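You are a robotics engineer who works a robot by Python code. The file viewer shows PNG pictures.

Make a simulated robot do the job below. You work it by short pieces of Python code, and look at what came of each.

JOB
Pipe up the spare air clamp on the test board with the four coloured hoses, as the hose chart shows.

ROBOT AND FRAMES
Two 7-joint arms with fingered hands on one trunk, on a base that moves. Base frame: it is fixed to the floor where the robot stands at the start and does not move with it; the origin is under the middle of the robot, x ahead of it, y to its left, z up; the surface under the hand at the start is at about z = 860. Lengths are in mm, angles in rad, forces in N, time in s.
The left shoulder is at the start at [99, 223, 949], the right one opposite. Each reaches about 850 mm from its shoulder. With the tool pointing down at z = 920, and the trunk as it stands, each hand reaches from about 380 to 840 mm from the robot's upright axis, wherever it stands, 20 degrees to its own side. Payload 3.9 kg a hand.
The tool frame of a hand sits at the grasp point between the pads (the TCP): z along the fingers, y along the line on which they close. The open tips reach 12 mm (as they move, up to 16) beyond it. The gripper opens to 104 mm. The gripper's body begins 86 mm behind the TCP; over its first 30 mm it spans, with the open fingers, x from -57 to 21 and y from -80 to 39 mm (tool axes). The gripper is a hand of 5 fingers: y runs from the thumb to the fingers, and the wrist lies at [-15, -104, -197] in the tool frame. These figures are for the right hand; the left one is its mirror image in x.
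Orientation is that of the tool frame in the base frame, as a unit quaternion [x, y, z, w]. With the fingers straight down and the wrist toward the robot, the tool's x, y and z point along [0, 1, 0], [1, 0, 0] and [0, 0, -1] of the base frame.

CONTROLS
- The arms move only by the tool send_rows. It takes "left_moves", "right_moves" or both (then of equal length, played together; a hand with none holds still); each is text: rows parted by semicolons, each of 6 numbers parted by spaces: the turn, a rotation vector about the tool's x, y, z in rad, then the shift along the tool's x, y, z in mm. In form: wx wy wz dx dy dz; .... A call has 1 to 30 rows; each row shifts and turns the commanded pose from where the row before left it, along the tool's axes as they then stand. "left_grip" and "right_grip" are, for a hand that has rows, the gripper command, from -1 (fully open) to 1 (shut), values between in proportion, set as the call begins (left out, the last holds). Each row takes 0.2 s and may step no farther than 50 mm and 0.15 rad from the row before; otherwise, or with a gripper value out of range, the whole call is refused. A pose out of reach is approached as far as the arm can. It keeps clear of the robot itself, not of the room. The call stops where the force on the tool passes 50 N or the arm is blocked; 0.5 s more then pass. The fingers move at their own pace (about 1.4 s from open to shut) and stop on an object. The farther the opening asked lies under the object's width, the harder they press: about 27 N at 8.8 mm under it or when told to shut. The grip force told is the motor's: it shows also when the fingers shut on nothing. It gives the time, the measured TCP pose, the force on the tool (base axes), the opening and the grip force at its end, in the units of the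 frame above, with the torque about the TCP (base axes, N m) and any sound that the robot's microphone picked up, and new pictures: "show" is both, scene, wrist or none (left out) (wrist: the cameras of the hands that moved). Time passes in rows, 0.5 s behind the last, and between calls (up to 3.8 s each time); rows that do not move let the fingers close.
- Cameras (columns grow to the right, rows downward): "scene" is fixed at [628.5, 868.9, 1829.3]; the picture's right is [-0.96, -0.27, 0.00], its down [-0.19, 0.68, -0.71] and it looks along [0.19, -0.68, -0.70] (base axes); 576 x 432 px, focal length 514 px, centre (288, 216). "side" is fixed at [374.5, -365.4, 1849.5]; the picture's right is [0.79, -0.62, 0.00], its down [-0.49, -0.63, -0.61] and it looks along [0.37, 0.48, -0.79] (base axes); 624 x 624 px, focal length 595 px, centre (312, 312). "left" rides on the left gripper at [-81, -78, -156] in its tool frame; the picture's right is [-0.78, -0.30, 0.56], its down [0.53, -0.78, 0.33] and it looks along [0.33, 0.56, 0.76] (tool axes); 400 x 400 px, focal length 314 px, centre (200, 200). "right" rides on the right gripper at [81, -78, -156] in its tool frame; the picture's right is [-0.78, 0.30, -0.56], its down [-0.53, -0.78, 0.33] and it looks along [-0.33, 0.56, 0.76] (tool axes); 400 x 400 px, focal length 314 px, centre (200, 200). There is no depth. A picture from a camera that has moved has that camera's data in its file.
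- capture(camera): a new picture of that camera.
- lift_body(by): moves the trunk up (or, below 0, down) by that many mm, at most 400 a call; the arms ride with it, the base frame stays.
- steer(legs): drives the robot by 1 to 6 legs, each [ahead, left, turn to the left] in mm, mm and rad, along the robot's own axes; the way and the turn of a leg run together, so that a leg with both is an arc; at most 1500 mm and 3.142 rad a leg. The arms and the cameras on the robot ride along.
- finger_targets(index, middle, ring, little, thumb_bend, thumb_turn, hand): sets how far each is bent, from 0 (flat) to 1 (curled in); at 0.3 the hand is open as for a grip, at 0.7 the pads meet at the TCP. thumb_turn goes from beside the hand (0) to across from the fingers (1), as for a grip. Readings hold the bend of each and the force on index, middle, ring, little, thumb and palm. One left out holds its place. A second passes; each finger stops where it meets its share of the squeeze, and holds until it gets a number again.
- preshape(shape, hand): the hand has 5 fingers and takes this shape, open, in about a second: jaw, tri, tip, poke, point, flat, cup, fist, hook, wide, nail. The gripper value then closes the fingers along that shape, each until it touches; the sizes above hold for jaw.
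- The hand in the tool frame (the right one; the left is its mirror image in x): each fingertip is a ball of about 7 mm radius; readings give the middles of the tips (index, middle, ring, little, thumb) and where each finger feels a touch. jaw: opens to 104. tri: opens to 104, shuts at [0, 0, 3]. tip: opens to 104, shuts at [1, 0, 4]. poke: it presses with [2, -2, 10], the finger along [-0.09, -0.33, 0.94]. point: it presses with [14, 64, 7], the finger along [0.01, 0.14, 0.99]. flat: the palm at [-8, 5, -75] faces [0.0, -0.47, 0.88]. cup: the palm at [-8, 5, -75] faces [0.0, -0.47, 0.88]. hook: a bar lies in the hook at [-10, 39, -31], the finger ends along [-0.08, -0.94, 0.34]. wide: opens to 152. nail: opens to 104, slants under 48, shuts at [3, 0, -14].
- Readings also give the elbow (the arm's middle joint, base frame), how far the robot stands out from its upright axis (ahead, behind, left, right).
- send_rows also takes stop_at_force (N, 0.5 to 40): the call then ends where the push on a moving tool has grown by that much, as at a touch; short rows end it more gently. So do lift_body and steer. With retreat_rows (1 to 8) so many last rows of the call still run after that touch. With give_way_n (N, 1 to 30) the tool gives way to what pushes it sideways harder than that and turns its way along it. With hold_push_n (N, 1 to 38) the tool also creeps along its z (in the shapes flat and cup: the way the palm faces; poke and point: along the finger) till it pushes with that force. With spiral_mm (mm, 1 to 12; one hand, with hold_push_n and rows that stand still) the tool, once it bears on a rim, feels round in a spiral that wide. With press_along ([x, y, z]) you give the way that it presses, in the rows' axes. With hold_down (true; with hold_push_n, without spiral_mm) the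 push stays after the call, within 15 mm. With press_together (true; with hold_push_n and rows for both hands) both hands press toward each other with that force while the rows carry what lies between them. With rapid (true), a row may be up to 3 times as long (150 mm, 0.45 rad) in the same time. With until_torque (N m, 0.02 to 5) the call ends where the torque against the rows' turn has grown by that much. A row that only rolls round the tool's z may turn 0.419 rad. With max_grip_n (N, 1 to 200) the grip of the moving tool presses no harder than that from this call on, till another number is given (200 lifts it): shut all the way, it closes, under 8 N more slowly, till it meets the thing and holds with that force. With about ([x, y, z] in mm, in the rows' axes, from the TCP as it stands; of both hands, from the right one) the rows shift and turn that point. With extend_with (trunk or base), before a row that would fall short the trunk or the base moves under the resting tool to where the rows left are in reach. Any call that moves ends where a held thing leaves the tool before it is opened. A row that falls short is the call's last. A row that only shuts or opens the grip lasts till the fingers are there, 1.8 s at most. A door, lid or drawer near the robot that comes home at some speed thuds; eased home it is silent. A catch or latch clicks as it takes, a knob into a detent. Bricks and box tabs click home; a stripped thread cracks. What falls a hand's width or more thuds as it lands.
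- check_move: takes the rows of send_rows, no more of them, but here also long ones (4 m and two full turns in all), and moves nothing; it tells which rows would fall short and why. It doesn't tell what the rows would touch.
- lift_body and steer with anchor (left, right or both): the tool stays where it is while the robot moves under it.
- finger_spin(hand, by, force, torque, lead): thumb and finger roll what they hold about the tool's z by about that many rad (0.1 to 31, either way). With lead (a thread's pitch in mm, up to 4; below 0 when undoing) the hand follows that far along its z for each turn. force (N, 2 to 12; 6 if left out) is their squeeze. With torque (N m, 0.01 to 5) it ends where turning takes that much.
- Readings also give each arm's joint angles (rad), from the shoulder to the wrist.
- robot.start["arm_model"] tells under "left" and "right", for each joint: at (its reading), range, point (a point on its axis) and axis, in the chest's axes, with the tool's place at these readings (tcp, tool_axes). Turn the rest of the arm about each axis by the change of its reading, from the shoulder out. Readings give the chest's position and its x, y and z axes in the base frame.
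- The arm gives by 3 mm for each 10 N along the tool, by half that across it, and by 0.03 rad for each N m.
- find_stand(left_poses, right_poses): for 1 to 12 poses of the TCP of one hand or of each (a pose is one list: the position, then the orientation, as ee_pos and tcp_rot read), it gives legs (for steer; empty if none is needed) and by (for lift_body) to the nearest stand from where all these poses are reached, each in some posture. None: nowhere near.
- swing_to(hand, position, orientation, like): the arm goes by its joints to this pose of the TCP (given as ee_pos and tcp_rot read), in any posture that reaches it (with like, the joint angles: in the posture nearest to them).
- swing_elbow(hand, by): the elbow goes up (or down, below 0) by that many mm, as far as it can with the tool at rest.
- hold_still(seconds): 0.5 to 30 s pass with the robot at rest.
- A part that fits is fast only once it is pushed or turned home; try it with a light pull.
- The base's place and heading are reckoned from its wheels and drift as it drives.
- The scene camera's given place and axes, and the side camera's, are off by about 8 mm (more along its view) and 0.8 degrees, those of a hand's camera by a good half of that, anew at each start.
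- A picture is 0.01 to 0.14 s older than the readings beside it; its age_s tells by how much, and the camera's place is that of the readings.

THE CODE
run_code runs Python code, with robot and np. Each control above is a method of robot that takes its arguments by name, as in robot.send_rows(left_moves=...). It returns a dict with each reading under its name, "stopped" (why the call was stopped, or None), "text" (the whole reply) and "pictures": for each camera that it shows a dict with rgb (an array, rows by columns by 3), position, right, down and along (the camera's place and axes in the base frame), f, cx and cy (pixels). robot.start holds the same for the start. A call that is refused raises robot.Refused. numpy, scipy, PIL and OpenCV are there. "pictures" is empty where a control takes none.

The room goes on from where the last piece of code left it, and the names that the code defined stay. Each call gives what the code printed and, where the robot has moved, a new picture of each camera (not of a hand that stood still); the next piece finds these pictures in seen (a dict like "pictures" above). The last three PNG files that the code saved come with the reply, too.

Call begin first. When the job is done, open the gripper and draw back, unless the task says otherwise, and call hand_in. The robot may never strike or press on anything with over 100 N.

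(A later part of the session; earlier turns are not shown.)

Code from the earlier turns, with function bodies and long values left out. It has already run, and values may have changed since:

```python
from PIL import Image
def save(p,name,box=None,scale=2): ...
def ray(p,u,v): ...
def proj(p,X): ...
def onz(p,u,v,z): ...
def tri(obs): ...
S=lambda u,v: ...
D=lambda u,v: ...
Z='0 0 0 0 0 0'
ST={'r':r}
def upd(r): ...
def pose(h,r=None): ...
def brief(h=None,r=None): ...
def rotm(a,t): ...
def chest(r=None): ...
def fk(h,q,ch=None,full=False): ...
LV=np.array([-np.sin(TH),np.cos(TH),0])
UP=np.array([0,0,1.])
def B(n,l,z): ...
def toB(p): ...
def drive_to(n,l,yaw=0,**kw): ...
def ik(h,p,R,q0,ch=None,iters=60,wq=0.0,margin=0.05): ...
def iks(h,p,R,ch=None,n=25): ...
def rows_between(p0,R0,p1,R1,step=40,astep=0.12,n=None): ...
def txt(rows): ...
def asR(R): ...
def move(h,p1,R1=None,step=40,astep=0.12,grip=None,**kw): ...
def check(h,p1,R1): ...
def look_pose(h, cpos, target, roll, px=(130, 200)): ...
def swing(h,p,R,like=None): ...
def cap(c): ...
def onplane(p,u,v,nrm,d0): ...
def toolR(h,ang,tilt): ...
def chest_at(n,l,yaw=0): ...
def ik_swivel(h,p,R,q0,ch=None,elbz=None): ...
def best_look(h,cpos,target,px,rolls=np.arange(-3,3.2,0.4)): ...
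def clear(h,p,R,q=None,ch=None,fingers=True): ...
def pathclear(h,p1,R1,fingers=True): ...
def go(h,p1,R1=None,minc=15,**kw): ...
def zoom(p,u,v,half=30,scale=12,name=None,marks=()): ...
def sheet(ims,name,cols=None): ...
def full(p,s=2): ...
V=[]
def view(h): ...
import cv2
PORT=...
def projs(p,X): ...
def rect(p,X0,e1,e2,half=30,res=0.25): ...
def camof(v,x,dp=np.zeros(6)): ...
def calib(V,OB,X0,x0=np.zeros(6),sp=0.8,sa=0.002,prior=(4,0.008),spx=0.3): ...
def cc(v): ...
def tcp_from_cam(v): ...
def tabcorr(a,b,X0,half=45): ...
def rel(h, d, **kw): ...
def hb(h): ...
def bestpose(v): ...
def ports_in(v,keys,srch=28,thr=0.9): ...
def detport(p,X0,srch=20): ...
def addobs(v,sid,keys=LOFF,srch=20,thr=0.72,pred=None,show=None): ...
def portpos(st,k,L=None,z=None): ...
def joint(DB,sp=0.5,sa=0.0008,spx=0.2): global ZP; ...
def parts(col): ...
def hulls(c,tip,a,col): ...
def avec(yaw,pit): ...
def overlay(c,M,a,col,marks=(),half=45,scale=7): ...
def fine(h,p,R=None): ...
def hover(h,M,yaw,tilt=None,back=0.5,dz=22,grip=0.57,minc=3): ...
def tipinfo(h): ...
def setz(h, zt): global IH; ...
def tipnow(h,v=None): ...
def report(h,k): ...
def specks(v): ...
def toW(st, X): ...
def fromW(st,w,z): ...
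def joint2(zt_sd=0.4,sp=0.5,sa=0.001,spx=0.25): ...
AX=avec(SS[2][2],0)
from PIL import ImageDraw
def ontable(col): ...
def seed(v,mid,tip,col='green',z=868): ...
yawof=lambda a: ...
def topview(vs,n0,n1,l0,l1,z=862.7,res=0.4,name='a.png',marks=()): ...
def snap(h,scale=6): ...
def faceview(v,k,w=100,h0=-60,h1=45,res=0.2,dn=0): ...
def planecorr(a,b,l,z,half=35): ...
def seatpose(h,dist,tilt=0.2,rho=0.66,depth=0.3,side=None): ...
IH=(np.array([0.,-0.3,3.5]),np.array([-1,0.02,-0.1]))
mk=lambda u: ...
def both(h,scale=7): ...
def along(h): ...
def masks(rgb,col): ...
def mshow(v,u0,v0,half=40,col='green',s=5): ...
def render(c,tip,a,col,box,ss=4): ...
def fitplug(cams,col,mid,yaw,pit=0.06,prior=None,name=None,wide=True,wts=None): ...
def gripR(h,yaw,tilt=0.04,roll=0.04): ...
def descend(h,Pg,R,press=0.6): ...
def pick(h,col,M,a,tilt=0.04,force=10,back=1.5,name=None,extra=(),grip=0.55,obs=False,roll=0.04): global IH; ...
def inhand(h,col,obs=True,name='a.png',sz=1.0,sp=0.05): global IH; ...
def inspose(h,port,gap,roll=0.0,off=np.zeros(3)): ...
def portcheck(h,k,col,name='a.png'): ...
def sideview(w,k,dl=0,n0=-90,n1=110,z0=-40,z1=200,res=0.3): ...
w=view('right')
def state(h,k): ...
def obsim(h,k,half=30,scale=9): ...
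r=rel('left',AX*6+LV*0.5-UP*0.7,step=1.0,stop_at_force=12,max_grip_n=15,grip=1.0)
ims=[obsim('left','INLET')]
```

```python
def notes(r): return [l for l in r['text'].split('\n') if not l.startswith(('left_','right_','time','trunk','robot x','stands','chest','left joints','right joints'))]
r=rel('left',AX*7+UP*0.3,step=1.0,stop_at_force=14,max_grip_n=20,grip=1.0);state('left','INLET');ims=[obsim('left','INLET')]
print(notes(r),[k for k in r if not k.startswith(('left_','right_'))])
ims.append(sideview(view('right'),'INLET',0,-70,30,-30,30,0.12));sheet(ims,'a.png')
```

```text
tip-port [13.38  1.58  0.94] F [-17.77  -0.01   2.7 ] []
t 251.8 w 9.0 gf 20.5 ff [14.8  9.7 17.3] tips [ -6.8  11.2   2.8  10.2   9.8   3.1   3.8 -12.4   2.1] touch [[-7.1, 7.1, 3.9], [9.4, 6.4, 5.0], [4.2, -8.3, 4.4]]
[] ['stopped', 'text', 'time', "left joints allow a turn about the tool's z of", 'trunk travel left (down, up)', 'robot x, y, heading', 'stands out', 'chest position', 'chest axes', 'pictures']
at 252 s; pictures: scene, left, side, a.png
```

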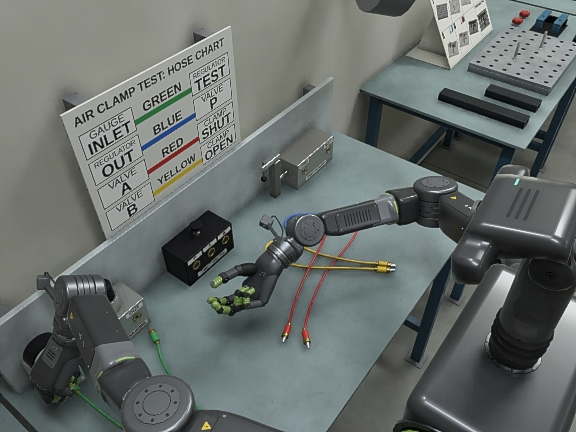

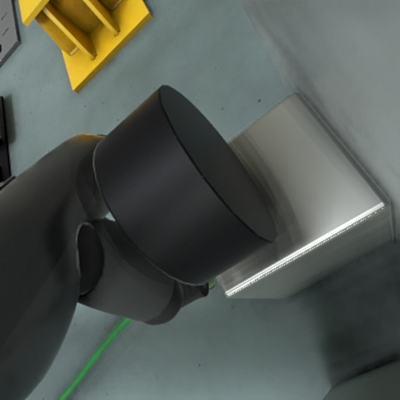

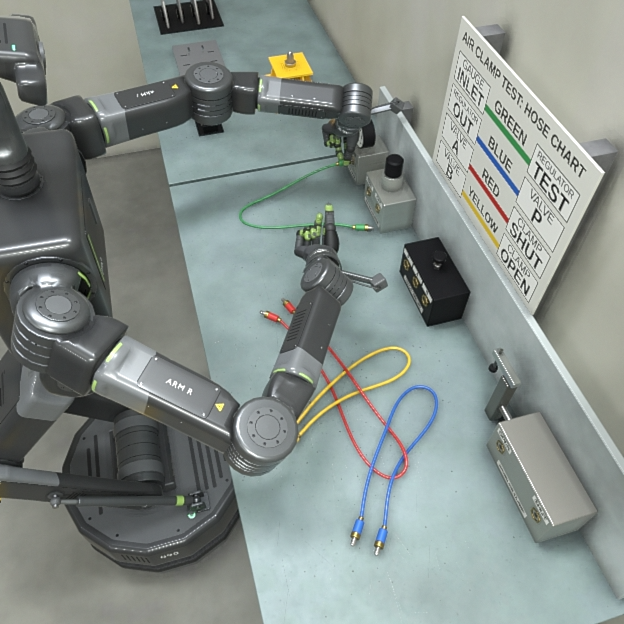

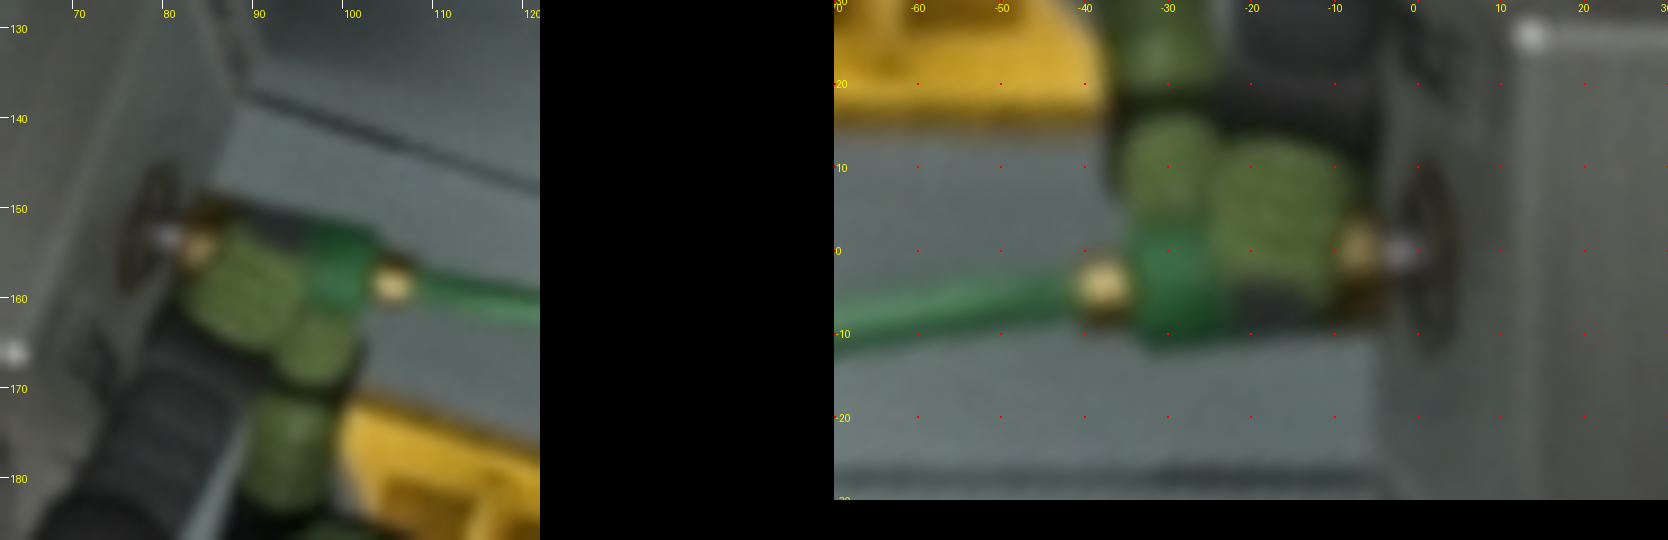

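```python
def sv(h,k): 
    o='right' if h=='left' else 'left';return sideview(view(o),k,0,-60,20,-20,20,0.13)
def still(h,n=3,**kw): return upd(robot.send_rows(**{h+'_moves':';'.join([Z]*n)},**kw))
ims=[]
rel('left',-AX*4.5,step=1.5,max_grip_n=12,grip=1.0);still('left',2);state('left','INLET');ims.append(sv('left','INLET'))
rel('left',UP*1.5-LV*0.8,step=1);still('left',2);state('left','INLET');ims.append(sv('left','INLET'))
sheet(ims,'a.png')
```

```text
tip-port [12.56  1.69 -0.56] F [-10.01   2.13   3.08] []
t 253.2 w 9.8 gf 11.8 ff [10.   6.1 11.4] tips [ -7.7  11.4   3.7   8.5   9.8   2.8   3.9 -12.    3.4] touch [[-8.1, 7.8, 3.8], [9.5, 6.0, 4.9], [2.4, -7.1, 3.2]]
tip-port [11.78  0.28  0.89] F [-9.18  2.07  0.52] []
t 254.3 w 9.3 gf 11.5 ff [ 8.9  6.8 10.2] tips [ -7.9  11.6   4.1   9.2  10.    2.1   2.3 -12.3   2.6] touch [[-7.8, 7.5, 3.8], [7.5, 5.9, 5.2], [1.6, -6.8, 4.4]]
at 254 s; pictures: scene, side, a.png
```

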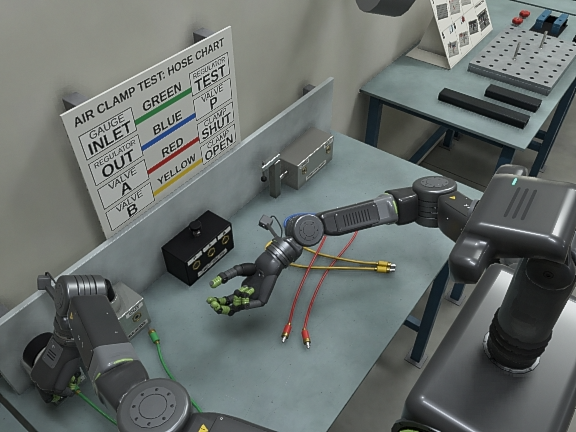

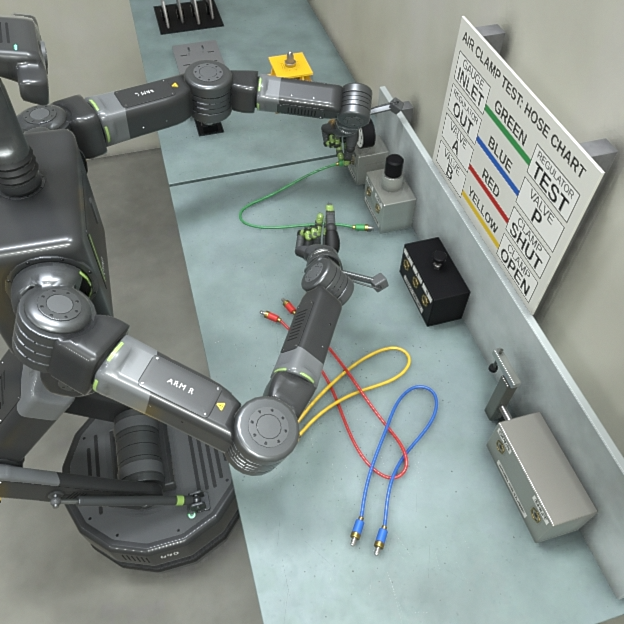

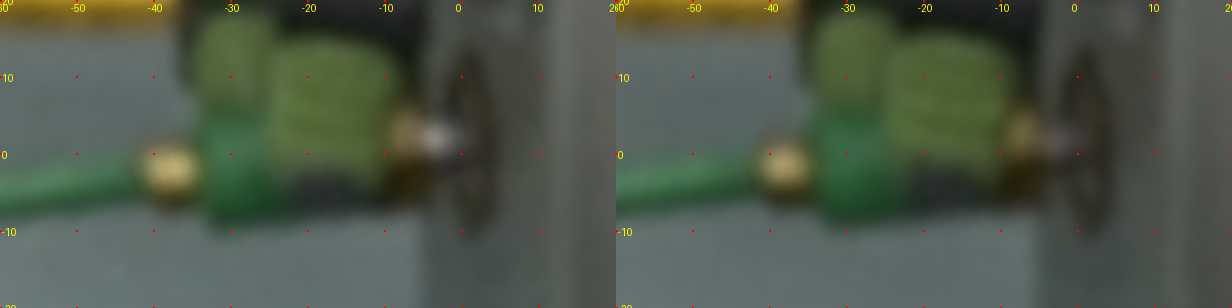

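```python
ims=[]
rel('left',-AX*1.5+UP*1.3,step=1);still('left',2);state('left','INLET');ims.append(sv('left','INLET'))
for i in range(2):
    rel('left',UP*1.2,step=1);still('left',2);state('left','INLET');ims.append(sv('left','INLET'));print(notes(ST['r']),ST['r']['left_finger forces'],ST['r']['left_wrist_torque'])
sheet(ims,'a.png')
```

```text
tip-port [11.57  0.04  1.74] F [-6.4   2.29  0.66] []
t 255.4 w 9.6 gf 12.3 ff [7.8 5.2 9.3] tips [ -7.9  11.6   4.1   8.5  10.8   3.7   0.9 -10.8   1.5] touch [[-8.4, 7.4, 4.8], [8.1, 6.2, 6.0], [1.2, -7.1, 5.7]]
tip-port [12.13  0.22  3.48] F [-4.41  2.34  1.56] []
t 256.8 w 9.3 gf 5.3 ff [5.  1.9 3.6] tips [ -8.8  12.2   4.7  10.2  10.    3.1   1.6 -10.8   2.9] touch [[-9.5, 7.7, 7.0], [8.6, 6.2, 6.8], [0.3, -6.0, 6.2]]
[] [5.0, 1.9, 0.0, 0.0, 3.6, 0.1] [-0.02, -0.07, 0.05]
tip-port [12.56  0.31  3.86] F [-5.05  2.02  1.25] []
t 258.2 w 8.3 gf 4.9 ff [5.7 1.8 2.3] tips [ -9.1  10.2   4.2   9.6  10.    2.9   1.6 -10.8   2.9] touch [[-16.6, 27.3, -26.8], [7.9, 5.5, 7.4], [0.9, -6.3, 6.7]]
[] [5.7, 1.8, 0.0, 0.0, 2.3, 0.0] [-0.01, -0.04, 0.12]
at 258 s; pictures: scene, left, side, a.png
```

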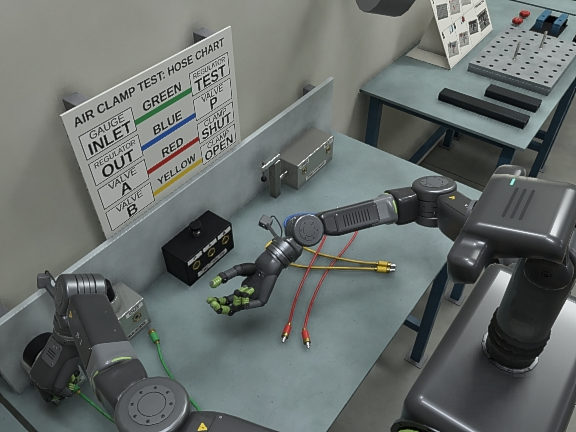

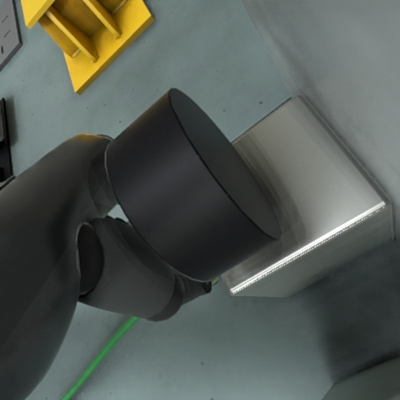

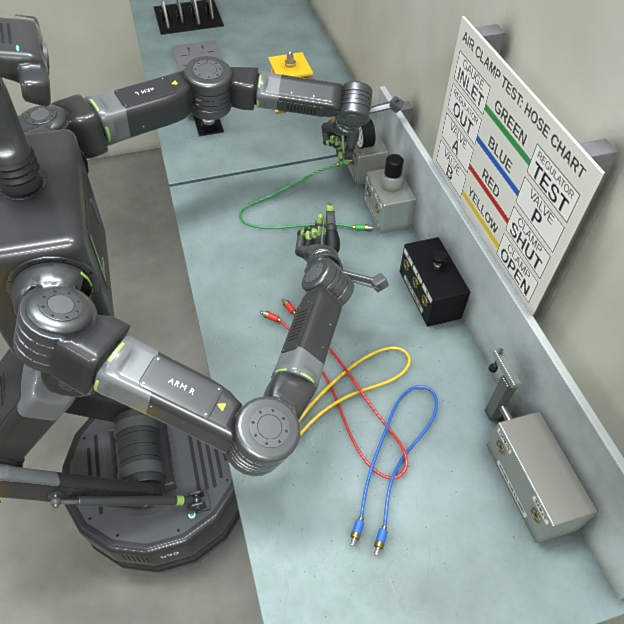

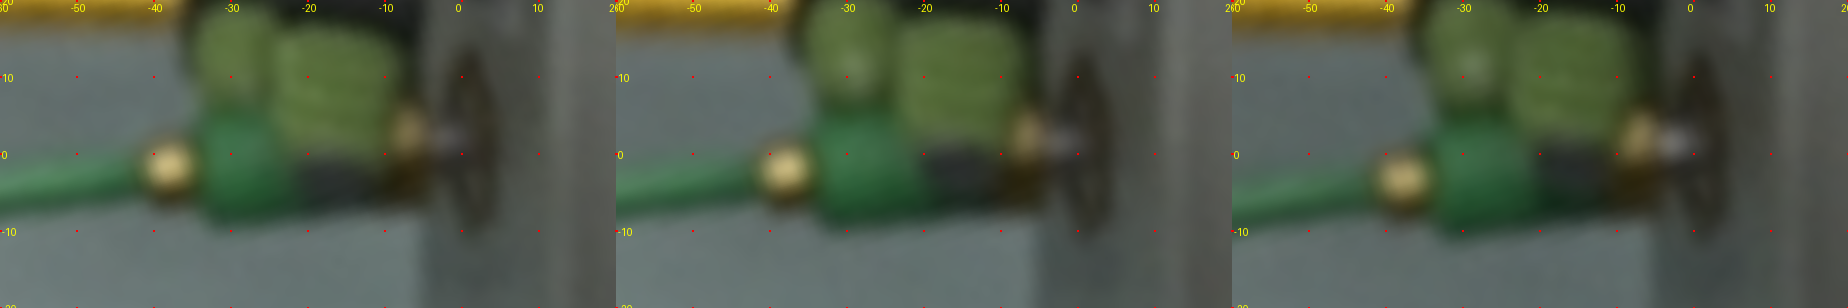

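```python
still('left',2,left_grip=0.6)
rel('left',-AX*10,step=3);still('left',2);state('left','INLET')
w=view('right');v=view('left')
sheet([sideview(w,'INLET',0,-60,20,-25,25,0.11),snap('left',5)],'a.png')
```

```text
tip-port [ 4.22 -1.49  3.69] F [-0.19 -0.09  0.27] []
t 261.9 w 21.2 gf 0.1 ff [0.  0.1 0. ] tips [ -8.   17.2   3.9   7.4  17.3   4.    0.  -17.6   2.6] touch []
at 262 s; pictures: scene, left, side, a.png
```

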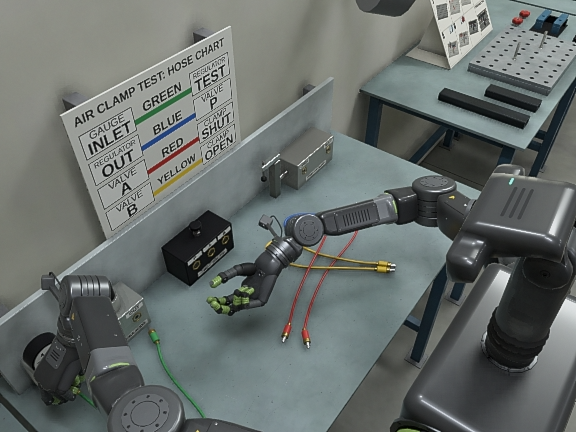

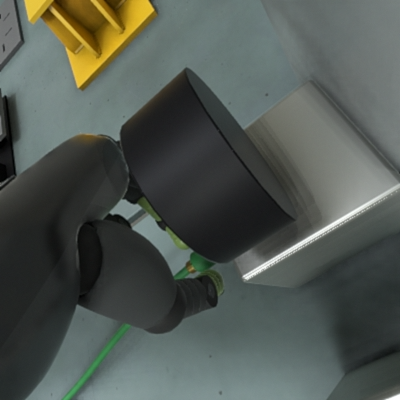

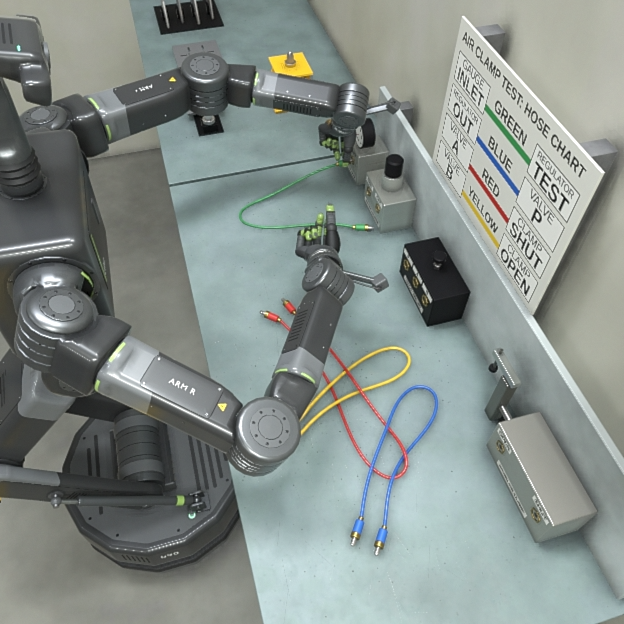

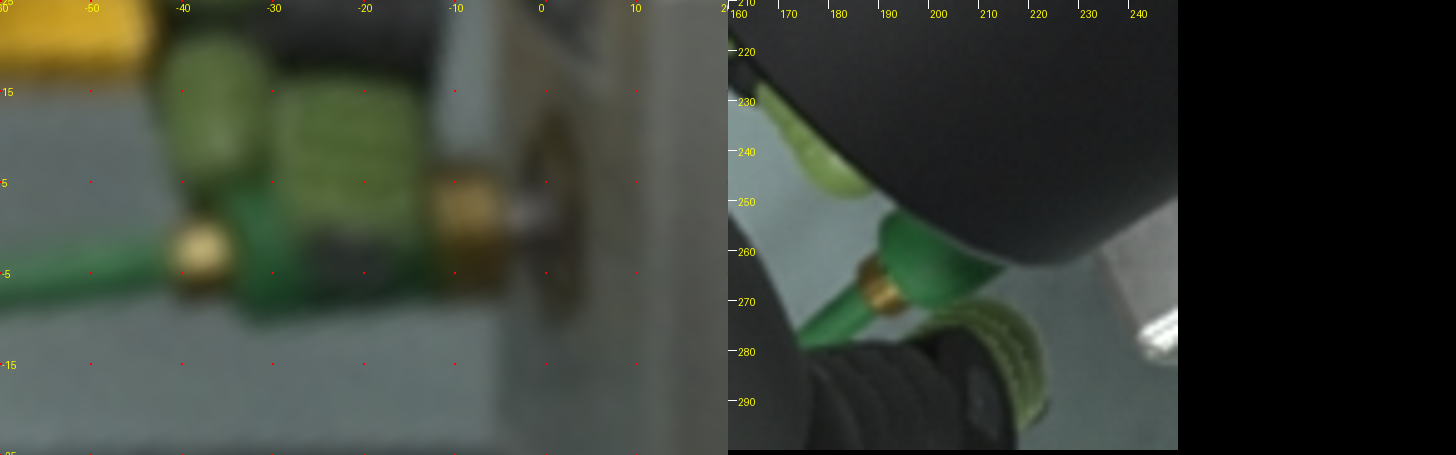

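```python
def inport(k): 
    def pr(M,a):
        t=((PORT[k]-M)@AX)/(a@AX);d=M+a*t-PORT[k];return 3*(d@d)/0.8**2
    return pr
M,a=fitplug([cc(v),cc(w)],'green',PORT['INLET']-AX*21.5-UP*2.2,yawof(AX),0.1,prior=inport('INLET'),name='b.png',wide=False)
print(toB(M-PORT['INLET']))
pp,RR=bestpose(v);G_=M-a*5.5
tgt=G_-RR.apply([0,-1.5,2.6]);print(toB(tgt-pp))
rel('left',tgt-pp,step=3);ims=[sv('left','INLET')]
still('left',3,left_grip=1.0,max_grip_n=14);state('left','INLET');ims.append(sv('left','INLET'))
sheet(ims,'a.png')
```

```text
fit mid [886.96 899.93 912.98] yaw -1.2 pitch 7.4 tip [916.7  899.31 916.84] cost 512
[-21.7    0.73  -1.92]
[-1.63  1.21 -7.1 ]
tip-port [ 2.1  -0.43 -2.45] F [-0.06  0.49 -0.06] []
t 264.6 w 9.8 gf 9.6 ff [5.6 4.1 9.2] tips [ -9.   12.1   4.3   8.   11.3   3.6  -0.1 -13.3   3. ] touch [[-8.6, 6.4, 3.0], [7.2, 6.0, 4.6], [0.0, -7.0, 2.7]]
at 265 s; pictures: scene, left, side, b.png, a.png
```

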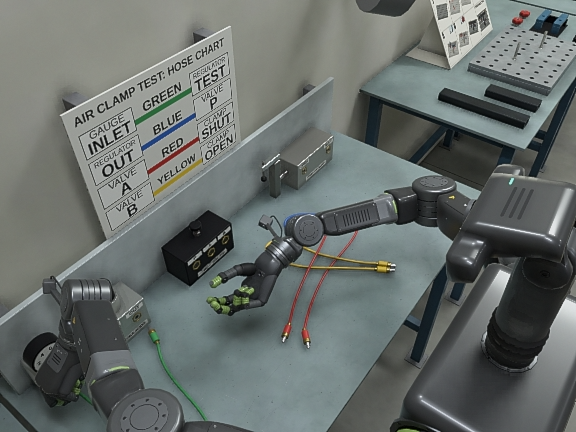

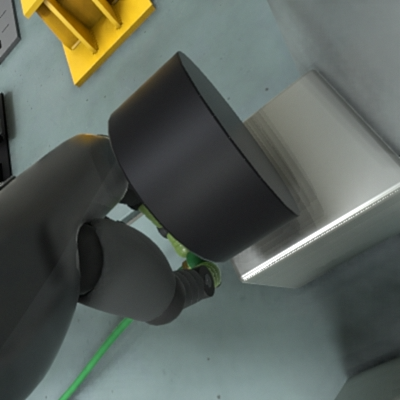

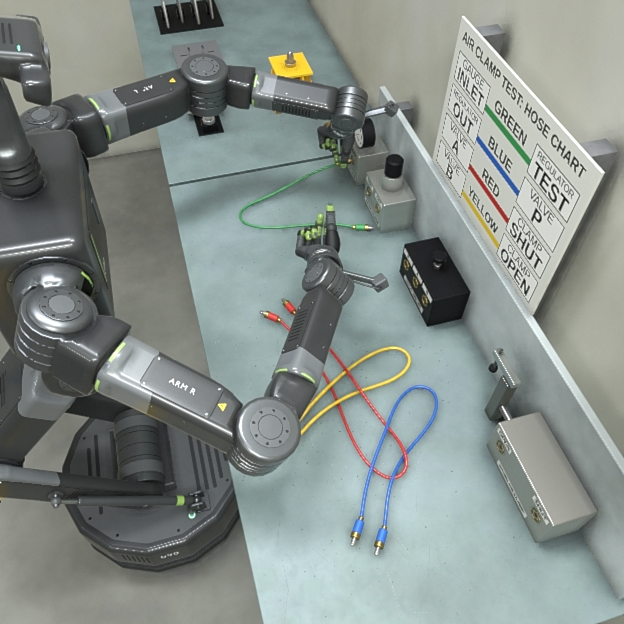

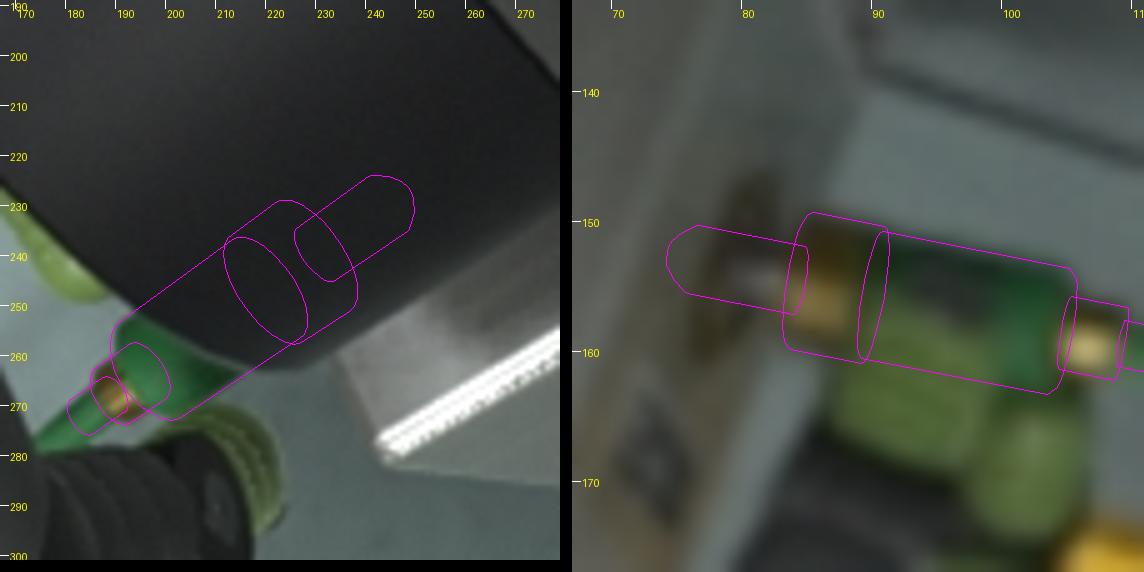

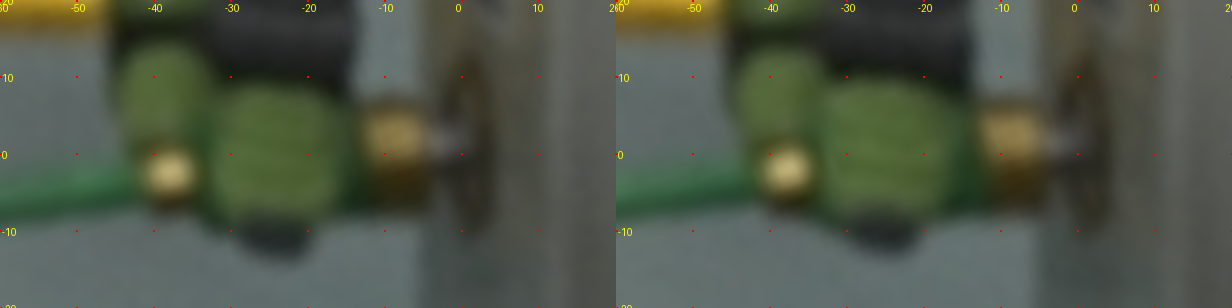

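```python
ims=[]
rel('left',UP*2.8+AX*1.0,step=1.0,grip=1.0,max_grip_n=18);still('left',2);state('left','INLET');ims.append(sv('left','INLET'))
r=rel('left',AX*7,step=1.0,stop_at_force=15);print(notes(r));state('left','INLET');ims.append(sv('left','INLET'))
sheet(ims,'a.png')
```

```text
tip-port [ 3.34 -0.35 -1.15] F [-1.84  0.86 -1.94] []
t 266.3 w 8.9 gf 18.5 ff [ 9.6  7.4 16.1] tips [ -9.   12.1   4.3  10.   10.7   2.7  -0.1 -13.3   3. ] touch [[-9.3, 7.1, 4.6], [6.8, 6.9, 3.2], [0.5, -7.8, 4.2]]
[]
tip-port [ 5.58  1.42 -1.48] F [-11.38   1.8   -2.3 ] []
t 268.1 w 8.9 gf 18.0 ff [ 9.3 10.2 16.4] tips [ -8.7  11.2   4.1  10.   10.7   2.7   2.  -12.1   3.8] touch [[-9.0, 6.8, 5.2], [7.6, 7.0, 4.0], [2.3, -7.7, 3.6]]
at 268 s; pictures: scene, left, side, a.png
```

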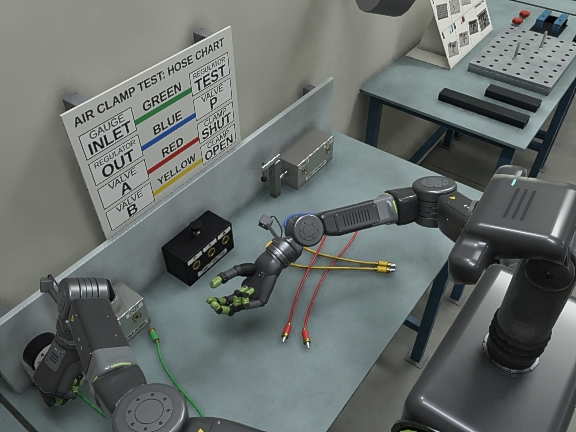

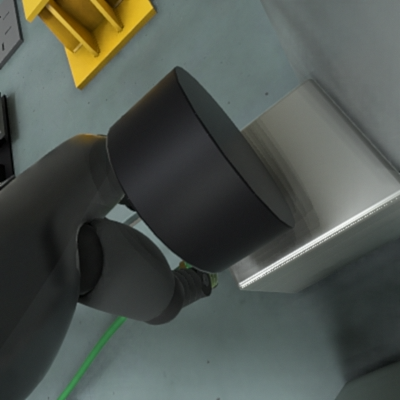

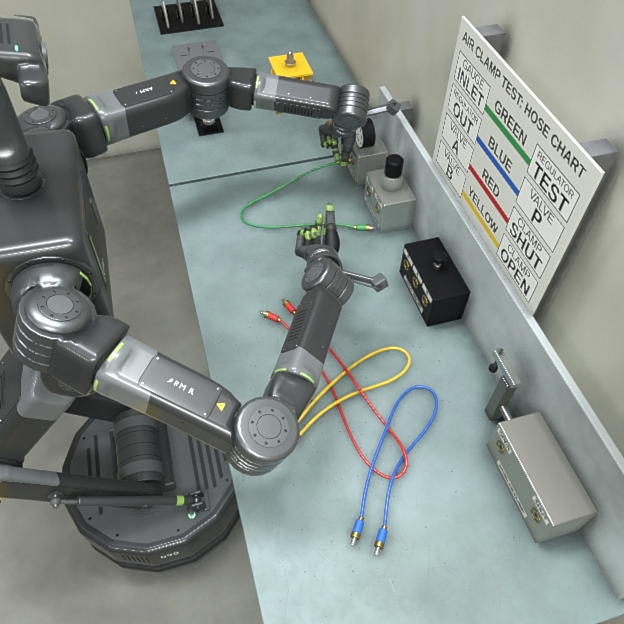

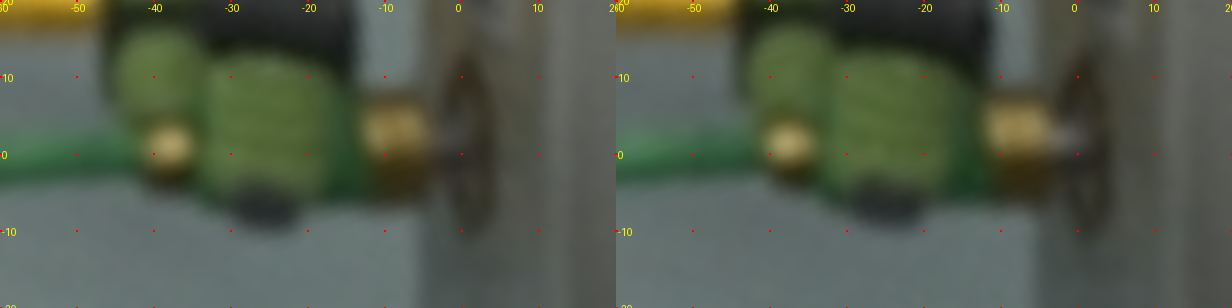

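```python
r=rel('left',AX*8,step=1.0,stop_at_force=13,grip=1.0,max_grip_n=22);print(notes(r));state('left','INLET');ims=[sv('left','INLET')]
print(r['left_wrist_torque'])
sheet(ims,'a.png')
```

```text
[]
tip-port [11.25  1.42 -0.54] F [-16.19   3.86   0.5 ] []
t 270.1 w 6.0 gf 22.4 ff [13.1 10.4 19.6] tips [ -8.   11.1   4.    7.5  11.    3.5   7.3 -12.3   2.5] touch [[-7.7, 7.8, 5.4], [7.5, 6.6, 4.2], [6.0, -8.2, 3.8]]
[0.04, 0.02, 0.21]
at 270 s; pictures: scene, left, side, a.png
```

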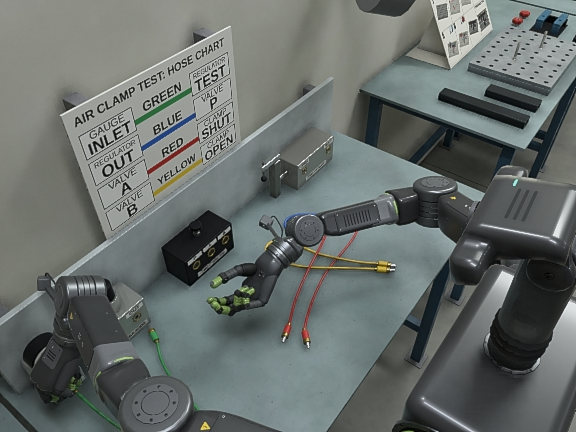

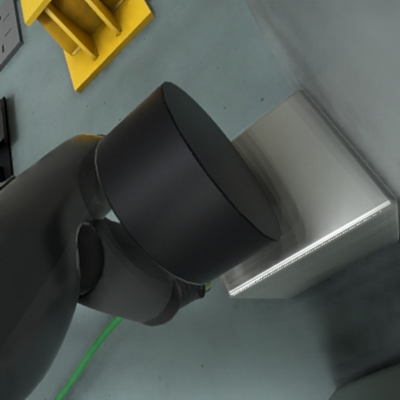

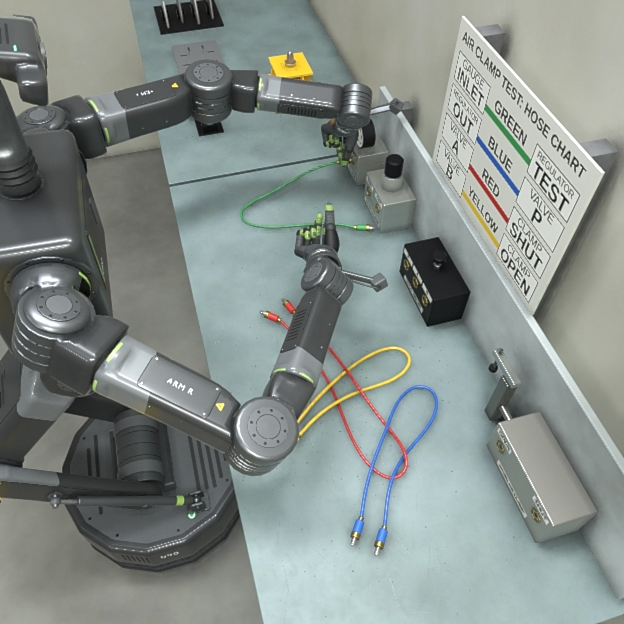

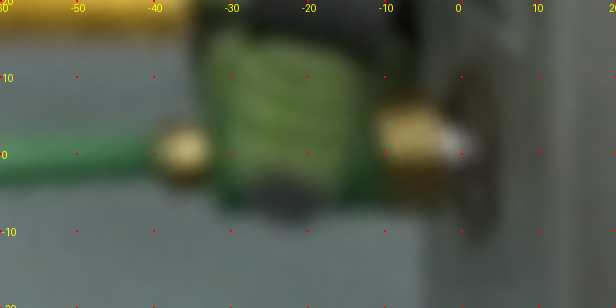

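```python
rel('left',-AX*7,step=2,grip=1.0,max_grip_n=10);still('left',2);state('left','INLET')
still('left',2,left_grip=0.55);rel('left',-AX*12,step=4);rel('left',UP*50-AX*25,step=15)
upd(robot.preshape(shape='tip',hand='left'))
def pushR(h,tilt=0.95,roll=0.0): return gripR(h,yawof(AX),tilt,roll)
R=pushR('left');p=PORT['INLET']-AX*85+UP*50
print(check('left',p,R).split('\n')[0],pathclear('left',p,R),clear('left',PORT['INLET']-AX*40,R,fingers=False))
go('left',p,R,grip=0.55,minc=0);brief('left');tipinfo('left')
v=view('left');w=view('right');print(ports_in(v,['INLET'],srch=8,thr=0.3))
M,a=fitplug([cc(v),cc(w)],'green',PORT['INLET']-AX*21-UP*2.2,yawof(AX),0.1,prior=inport('INLET'),name='b.png',wide=False);print(toB(M+30*a-PORT['INLET']))
```

```text
tip-port [10.96  0.84 -0.28] F [-3.32  2.15  0.49] []
t 272.0 w 8.6 gf 10.1 ff [6.9 3.6 8.8] tips [ -8.9  11.9   3.9   9.3  12.    4.3   4.4 -11.9   2.8] touch [[-9.1, 7.4, 5.3], [9.1, 6.2, 4.4], [4.5, -7.9, 3.8]]
every row is in reach (32, 'h0', 'dial') (32, 'h3', 'table')
left p [1098.4  528.8  966. ] F [0.0, 0.0, -0.6] T [-0.02, 0.03, -0.01] w 22.8 gf 0.0 q [ 1.44  0.89 -1.68  1.91  0.34 -1.67  3.01] elb [842.6, 789.3, 1131.4]
  t 279.2 stopped None base [443.1, 445.3, -0.387] chest [430.0, 454.6, 1172.3] []
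t 279.2 w 22.8 gf 0.0 ff [0.  0.1 0.1] tips [  0.3  19.    3.8   8.5  -4.8 -49.1   0.  -20.6   2.1] touch []
INLET [907.09 895.67 914.9 ] 0.395
{'INLET': (array([1175.02,  494.34,  914.9 ]), array([272.33, 276.46]), 0.39461177587509155)}
fit mid [888.23 899.41 913.88] yaw -1.2 pitch 4.2 tip [918.14 898.78 916.09] cost 235
[ 9.49 -0.42  1.19]
at 279 s; pictures: scene, left, side, b.png
```

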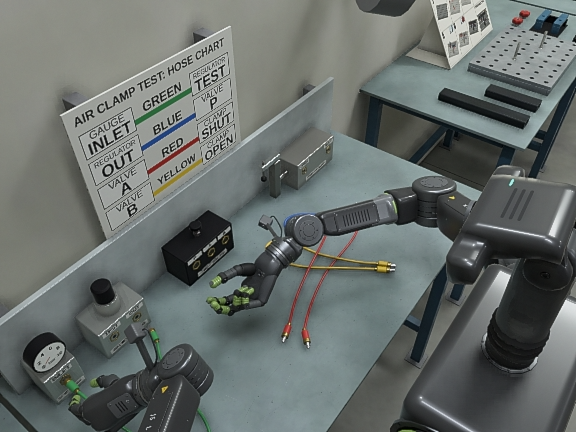

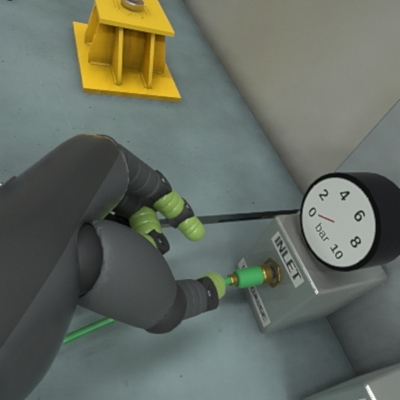

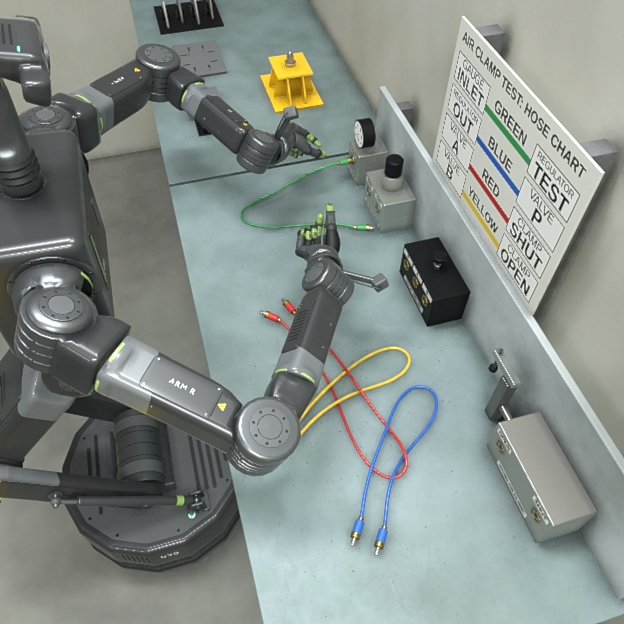

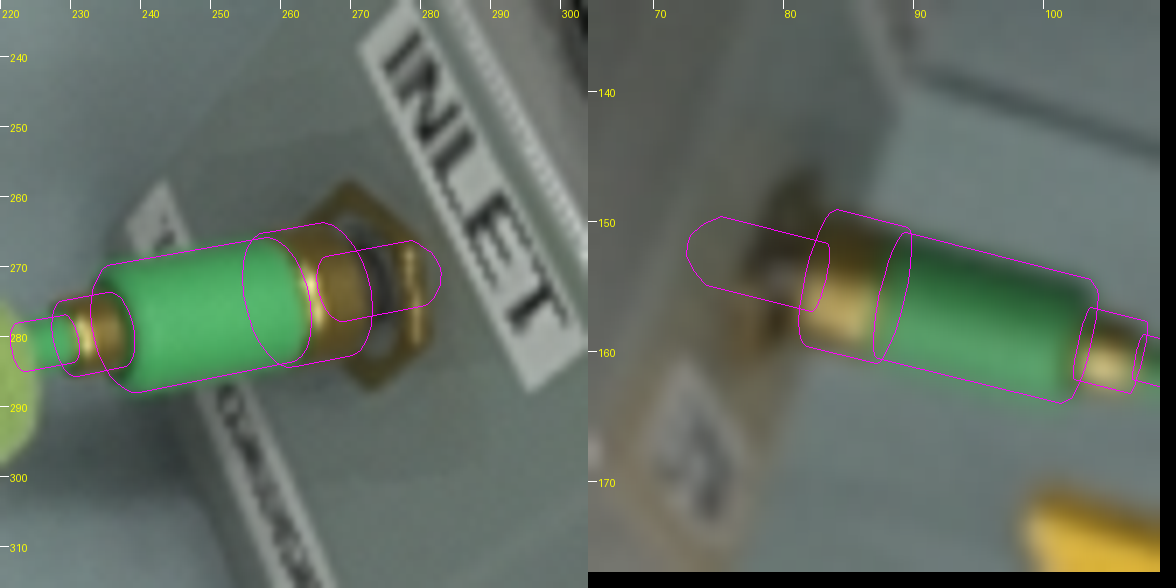

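```python
def pushpose(h,M,a,s=48.5,tilt=0.95,roll=0.0):
    R=pushR(h,tilt,roll);G_=M-a*(s-30)
    return G_-R.apply([0,-1.5,3.2]),R
for tl,ro in ((0.95,0),(0.95,-0.2),(0.95,0.2),(0.85,0)):
    p,R=pushpose('left',M,a,tilt=tl,roll=ro);q,ok=ik('left',p,R.as_matrix(),ST['r']['left_joint angles'])
    print(tl,ro,q,ok,check('left',p,R).split('\n')[0])
p,R=pushpose('left',M,a)
move('left',p+UP*18-AX*4,R,step=15);fine('left',p,R);brief('left')
sheet([sv('left','INLET'),snap('left')],'a.png')
```

```text
0.95 0 [ 1.24  0.78 -1.54  1.66  0.21 -1.55  2.95] True every row is in reach
0.95 -0.2 [ 1.16  0.83 -1.37  1.68  0.29 -1.45  2.95] True every row is in reach
0.95 0.2 [ 1.33  0.71 -1.72  1.62  0.15 -1.64  2.95] True every row is in reach
0.85 0 [ 1.4   0.76 -1.7   1.63  0.39 -1.53  2.94] True every row is in reach
left p [1139.6  513.   916. ] F [0.1, -0.1, 1.2] T [-0.01, 0.01, 0.0] w 22.8 gf 0.0 q [ 1.11  0.77 -1.35  1.67  0.12 -1.58  2.86] elb [832.8, 761.3, 1054.1]
  t 281.4 stopped None base [443.1, 445.3, -0.387] chest [430.0, 454.6, 1172.8] []
at 281 s; pictures: scene, left, side, a.png
```

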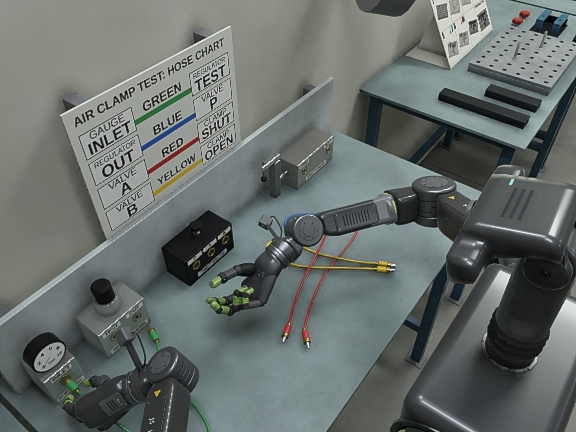

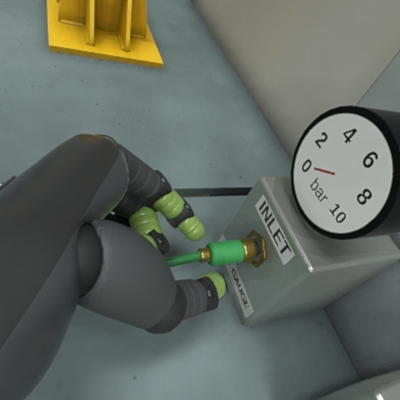

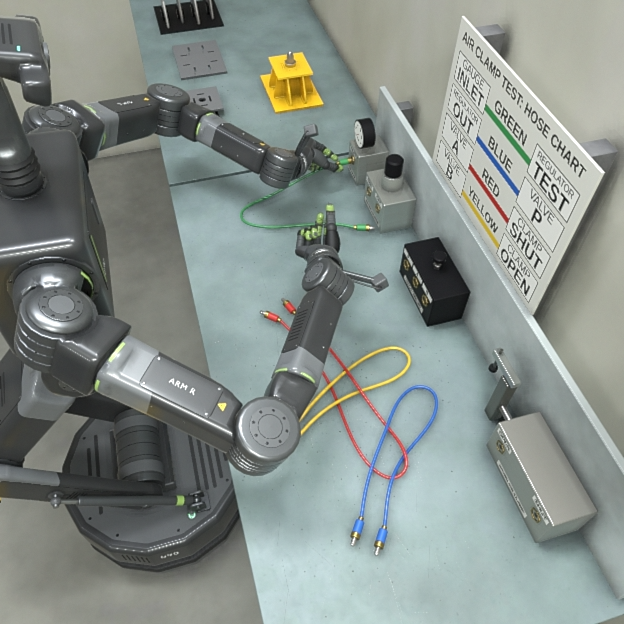

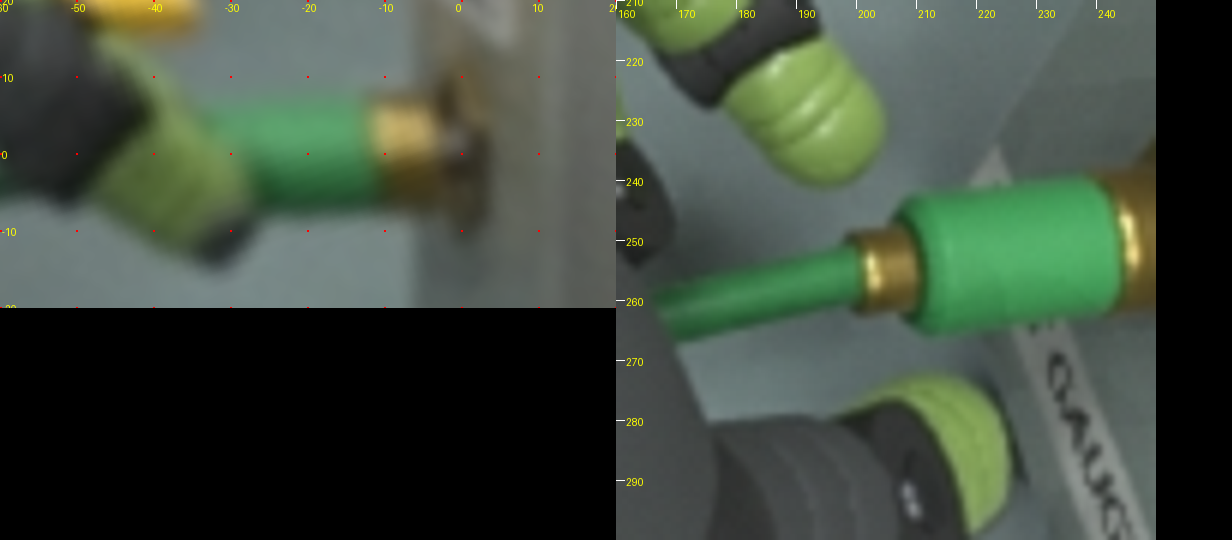

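```python
def st2(h,k):
    r=ST['r'];pp,_=bestpose(view(h));print('tcp-port',toB(pp-PORT[k]),'F',toB(np.array(r.get(h+'_mean force',r[h+'_force']))),notes(r));tipinfo(h)
still('left',4,left_grip=1.0,max_grip_n=16);st2('left','INLET');ims=[sv('left','INLET'),snap('left',4)]
r=rel('left',AX*8+UP*1.5,step=1.0,stop_at_force=14);st2('left','INLET');ims+=[sv('left','INLET'),snap('left',4)]
sheet(ims,'a.png',2)
```

```text
tcp-port [-41.78   1.51   1.  ] F [-0.72  0.45  0.38] []
t 283.5 w 0.1 gf 6.9 ff [8.4 0.  7.5] tips [ -0.7  10.4   5.5   9.1  -2.7 -56.4   0.6  -9.4   3.5] touch [[-0.8, 6.4, 5.8], [0.7, -4.3, 4.8]]
tcp-port [-41.58   2.46   1.47] F [-13.05   0.59   1.6 ] []
t 285.5 w 0.1 gf 4.9 ff [11.2  0.   6.6] tips [ -1.5   9.    4.2   9.9  -4.2 -52.2   2.4  -9.3   4. ] touch [[-2.0, 6.3, 8.0], [2.3, -3.6, 5.2]]
at 285 s; pictures: scene, left, side, a.png
```

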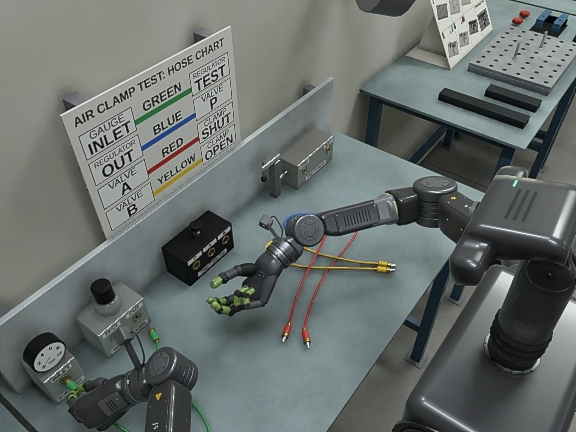

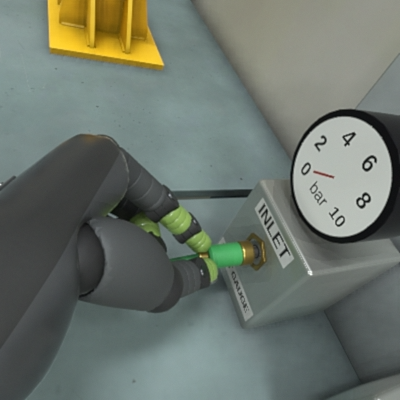

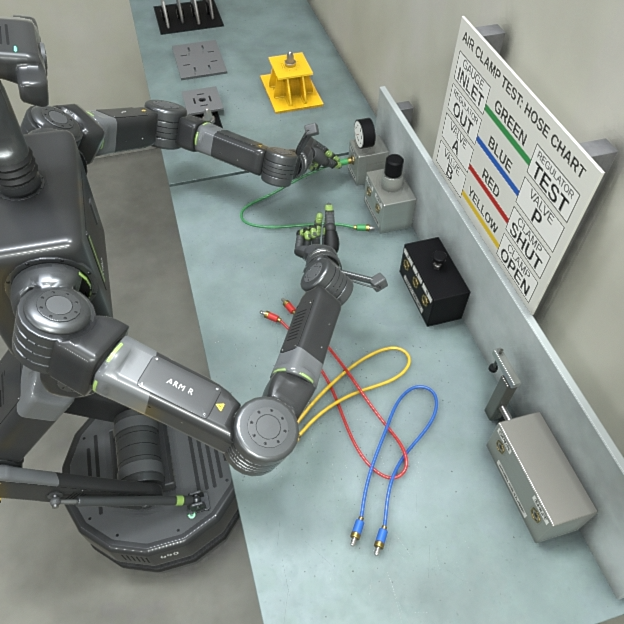

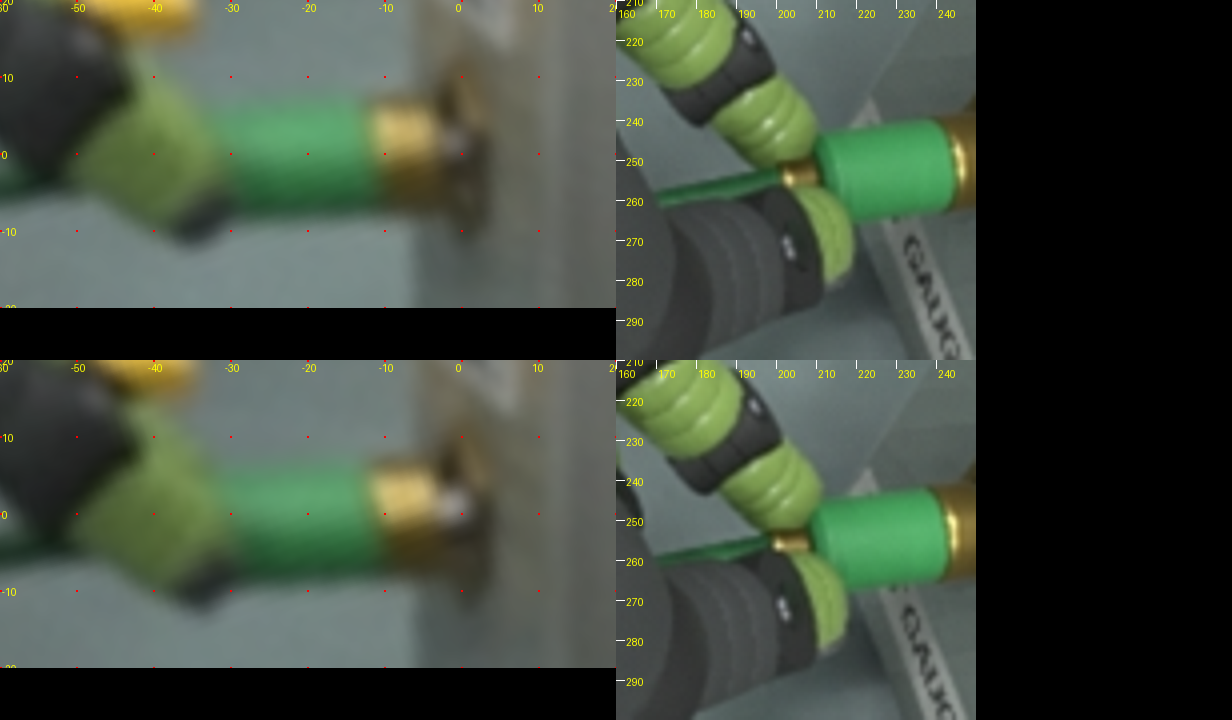

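```python
ims=[]
for i in range(2):
    r=rel('left',AX*4.5+UP*0.7,step=1.0,stop_at_force=12,grip=1.0,max_grip_n=27);st2('left','INLET');ims+=[sv('left','INLET'),snap('left',4)]
    if notes(r):break
sheet(ims,'a.png',2)
```

```text
tcp-port [-39.71   3.54   2.18] F [-20.31  -0.92   1.2 ] []
t 286.8 w 0.1 gf 4.7 ff [15.1  0.   9.7] tips [ -1.5   9.    4.2   9.3  -4.1 -50.8   2.7  -9.7   2.6] touch [[-1.6, 5.9, 8.0], [1.6, -4.5, 6.1]]
tcp-port [-38.29   3.34   3.76] F [-26.8   -0.06   1.  ] []
t 288.0 w 0.1 gf 5.6 ff [19.   0.1 11.8] tips [ -1.    9.9   5.2   9.3  -4.1 -50.8   3.4  -8.9   2.5] touch [[-1.4, 7.2, 8.2], [2.9, -4.4, 5.7]]
at 288 s; pictures: scene, side, a.png
```

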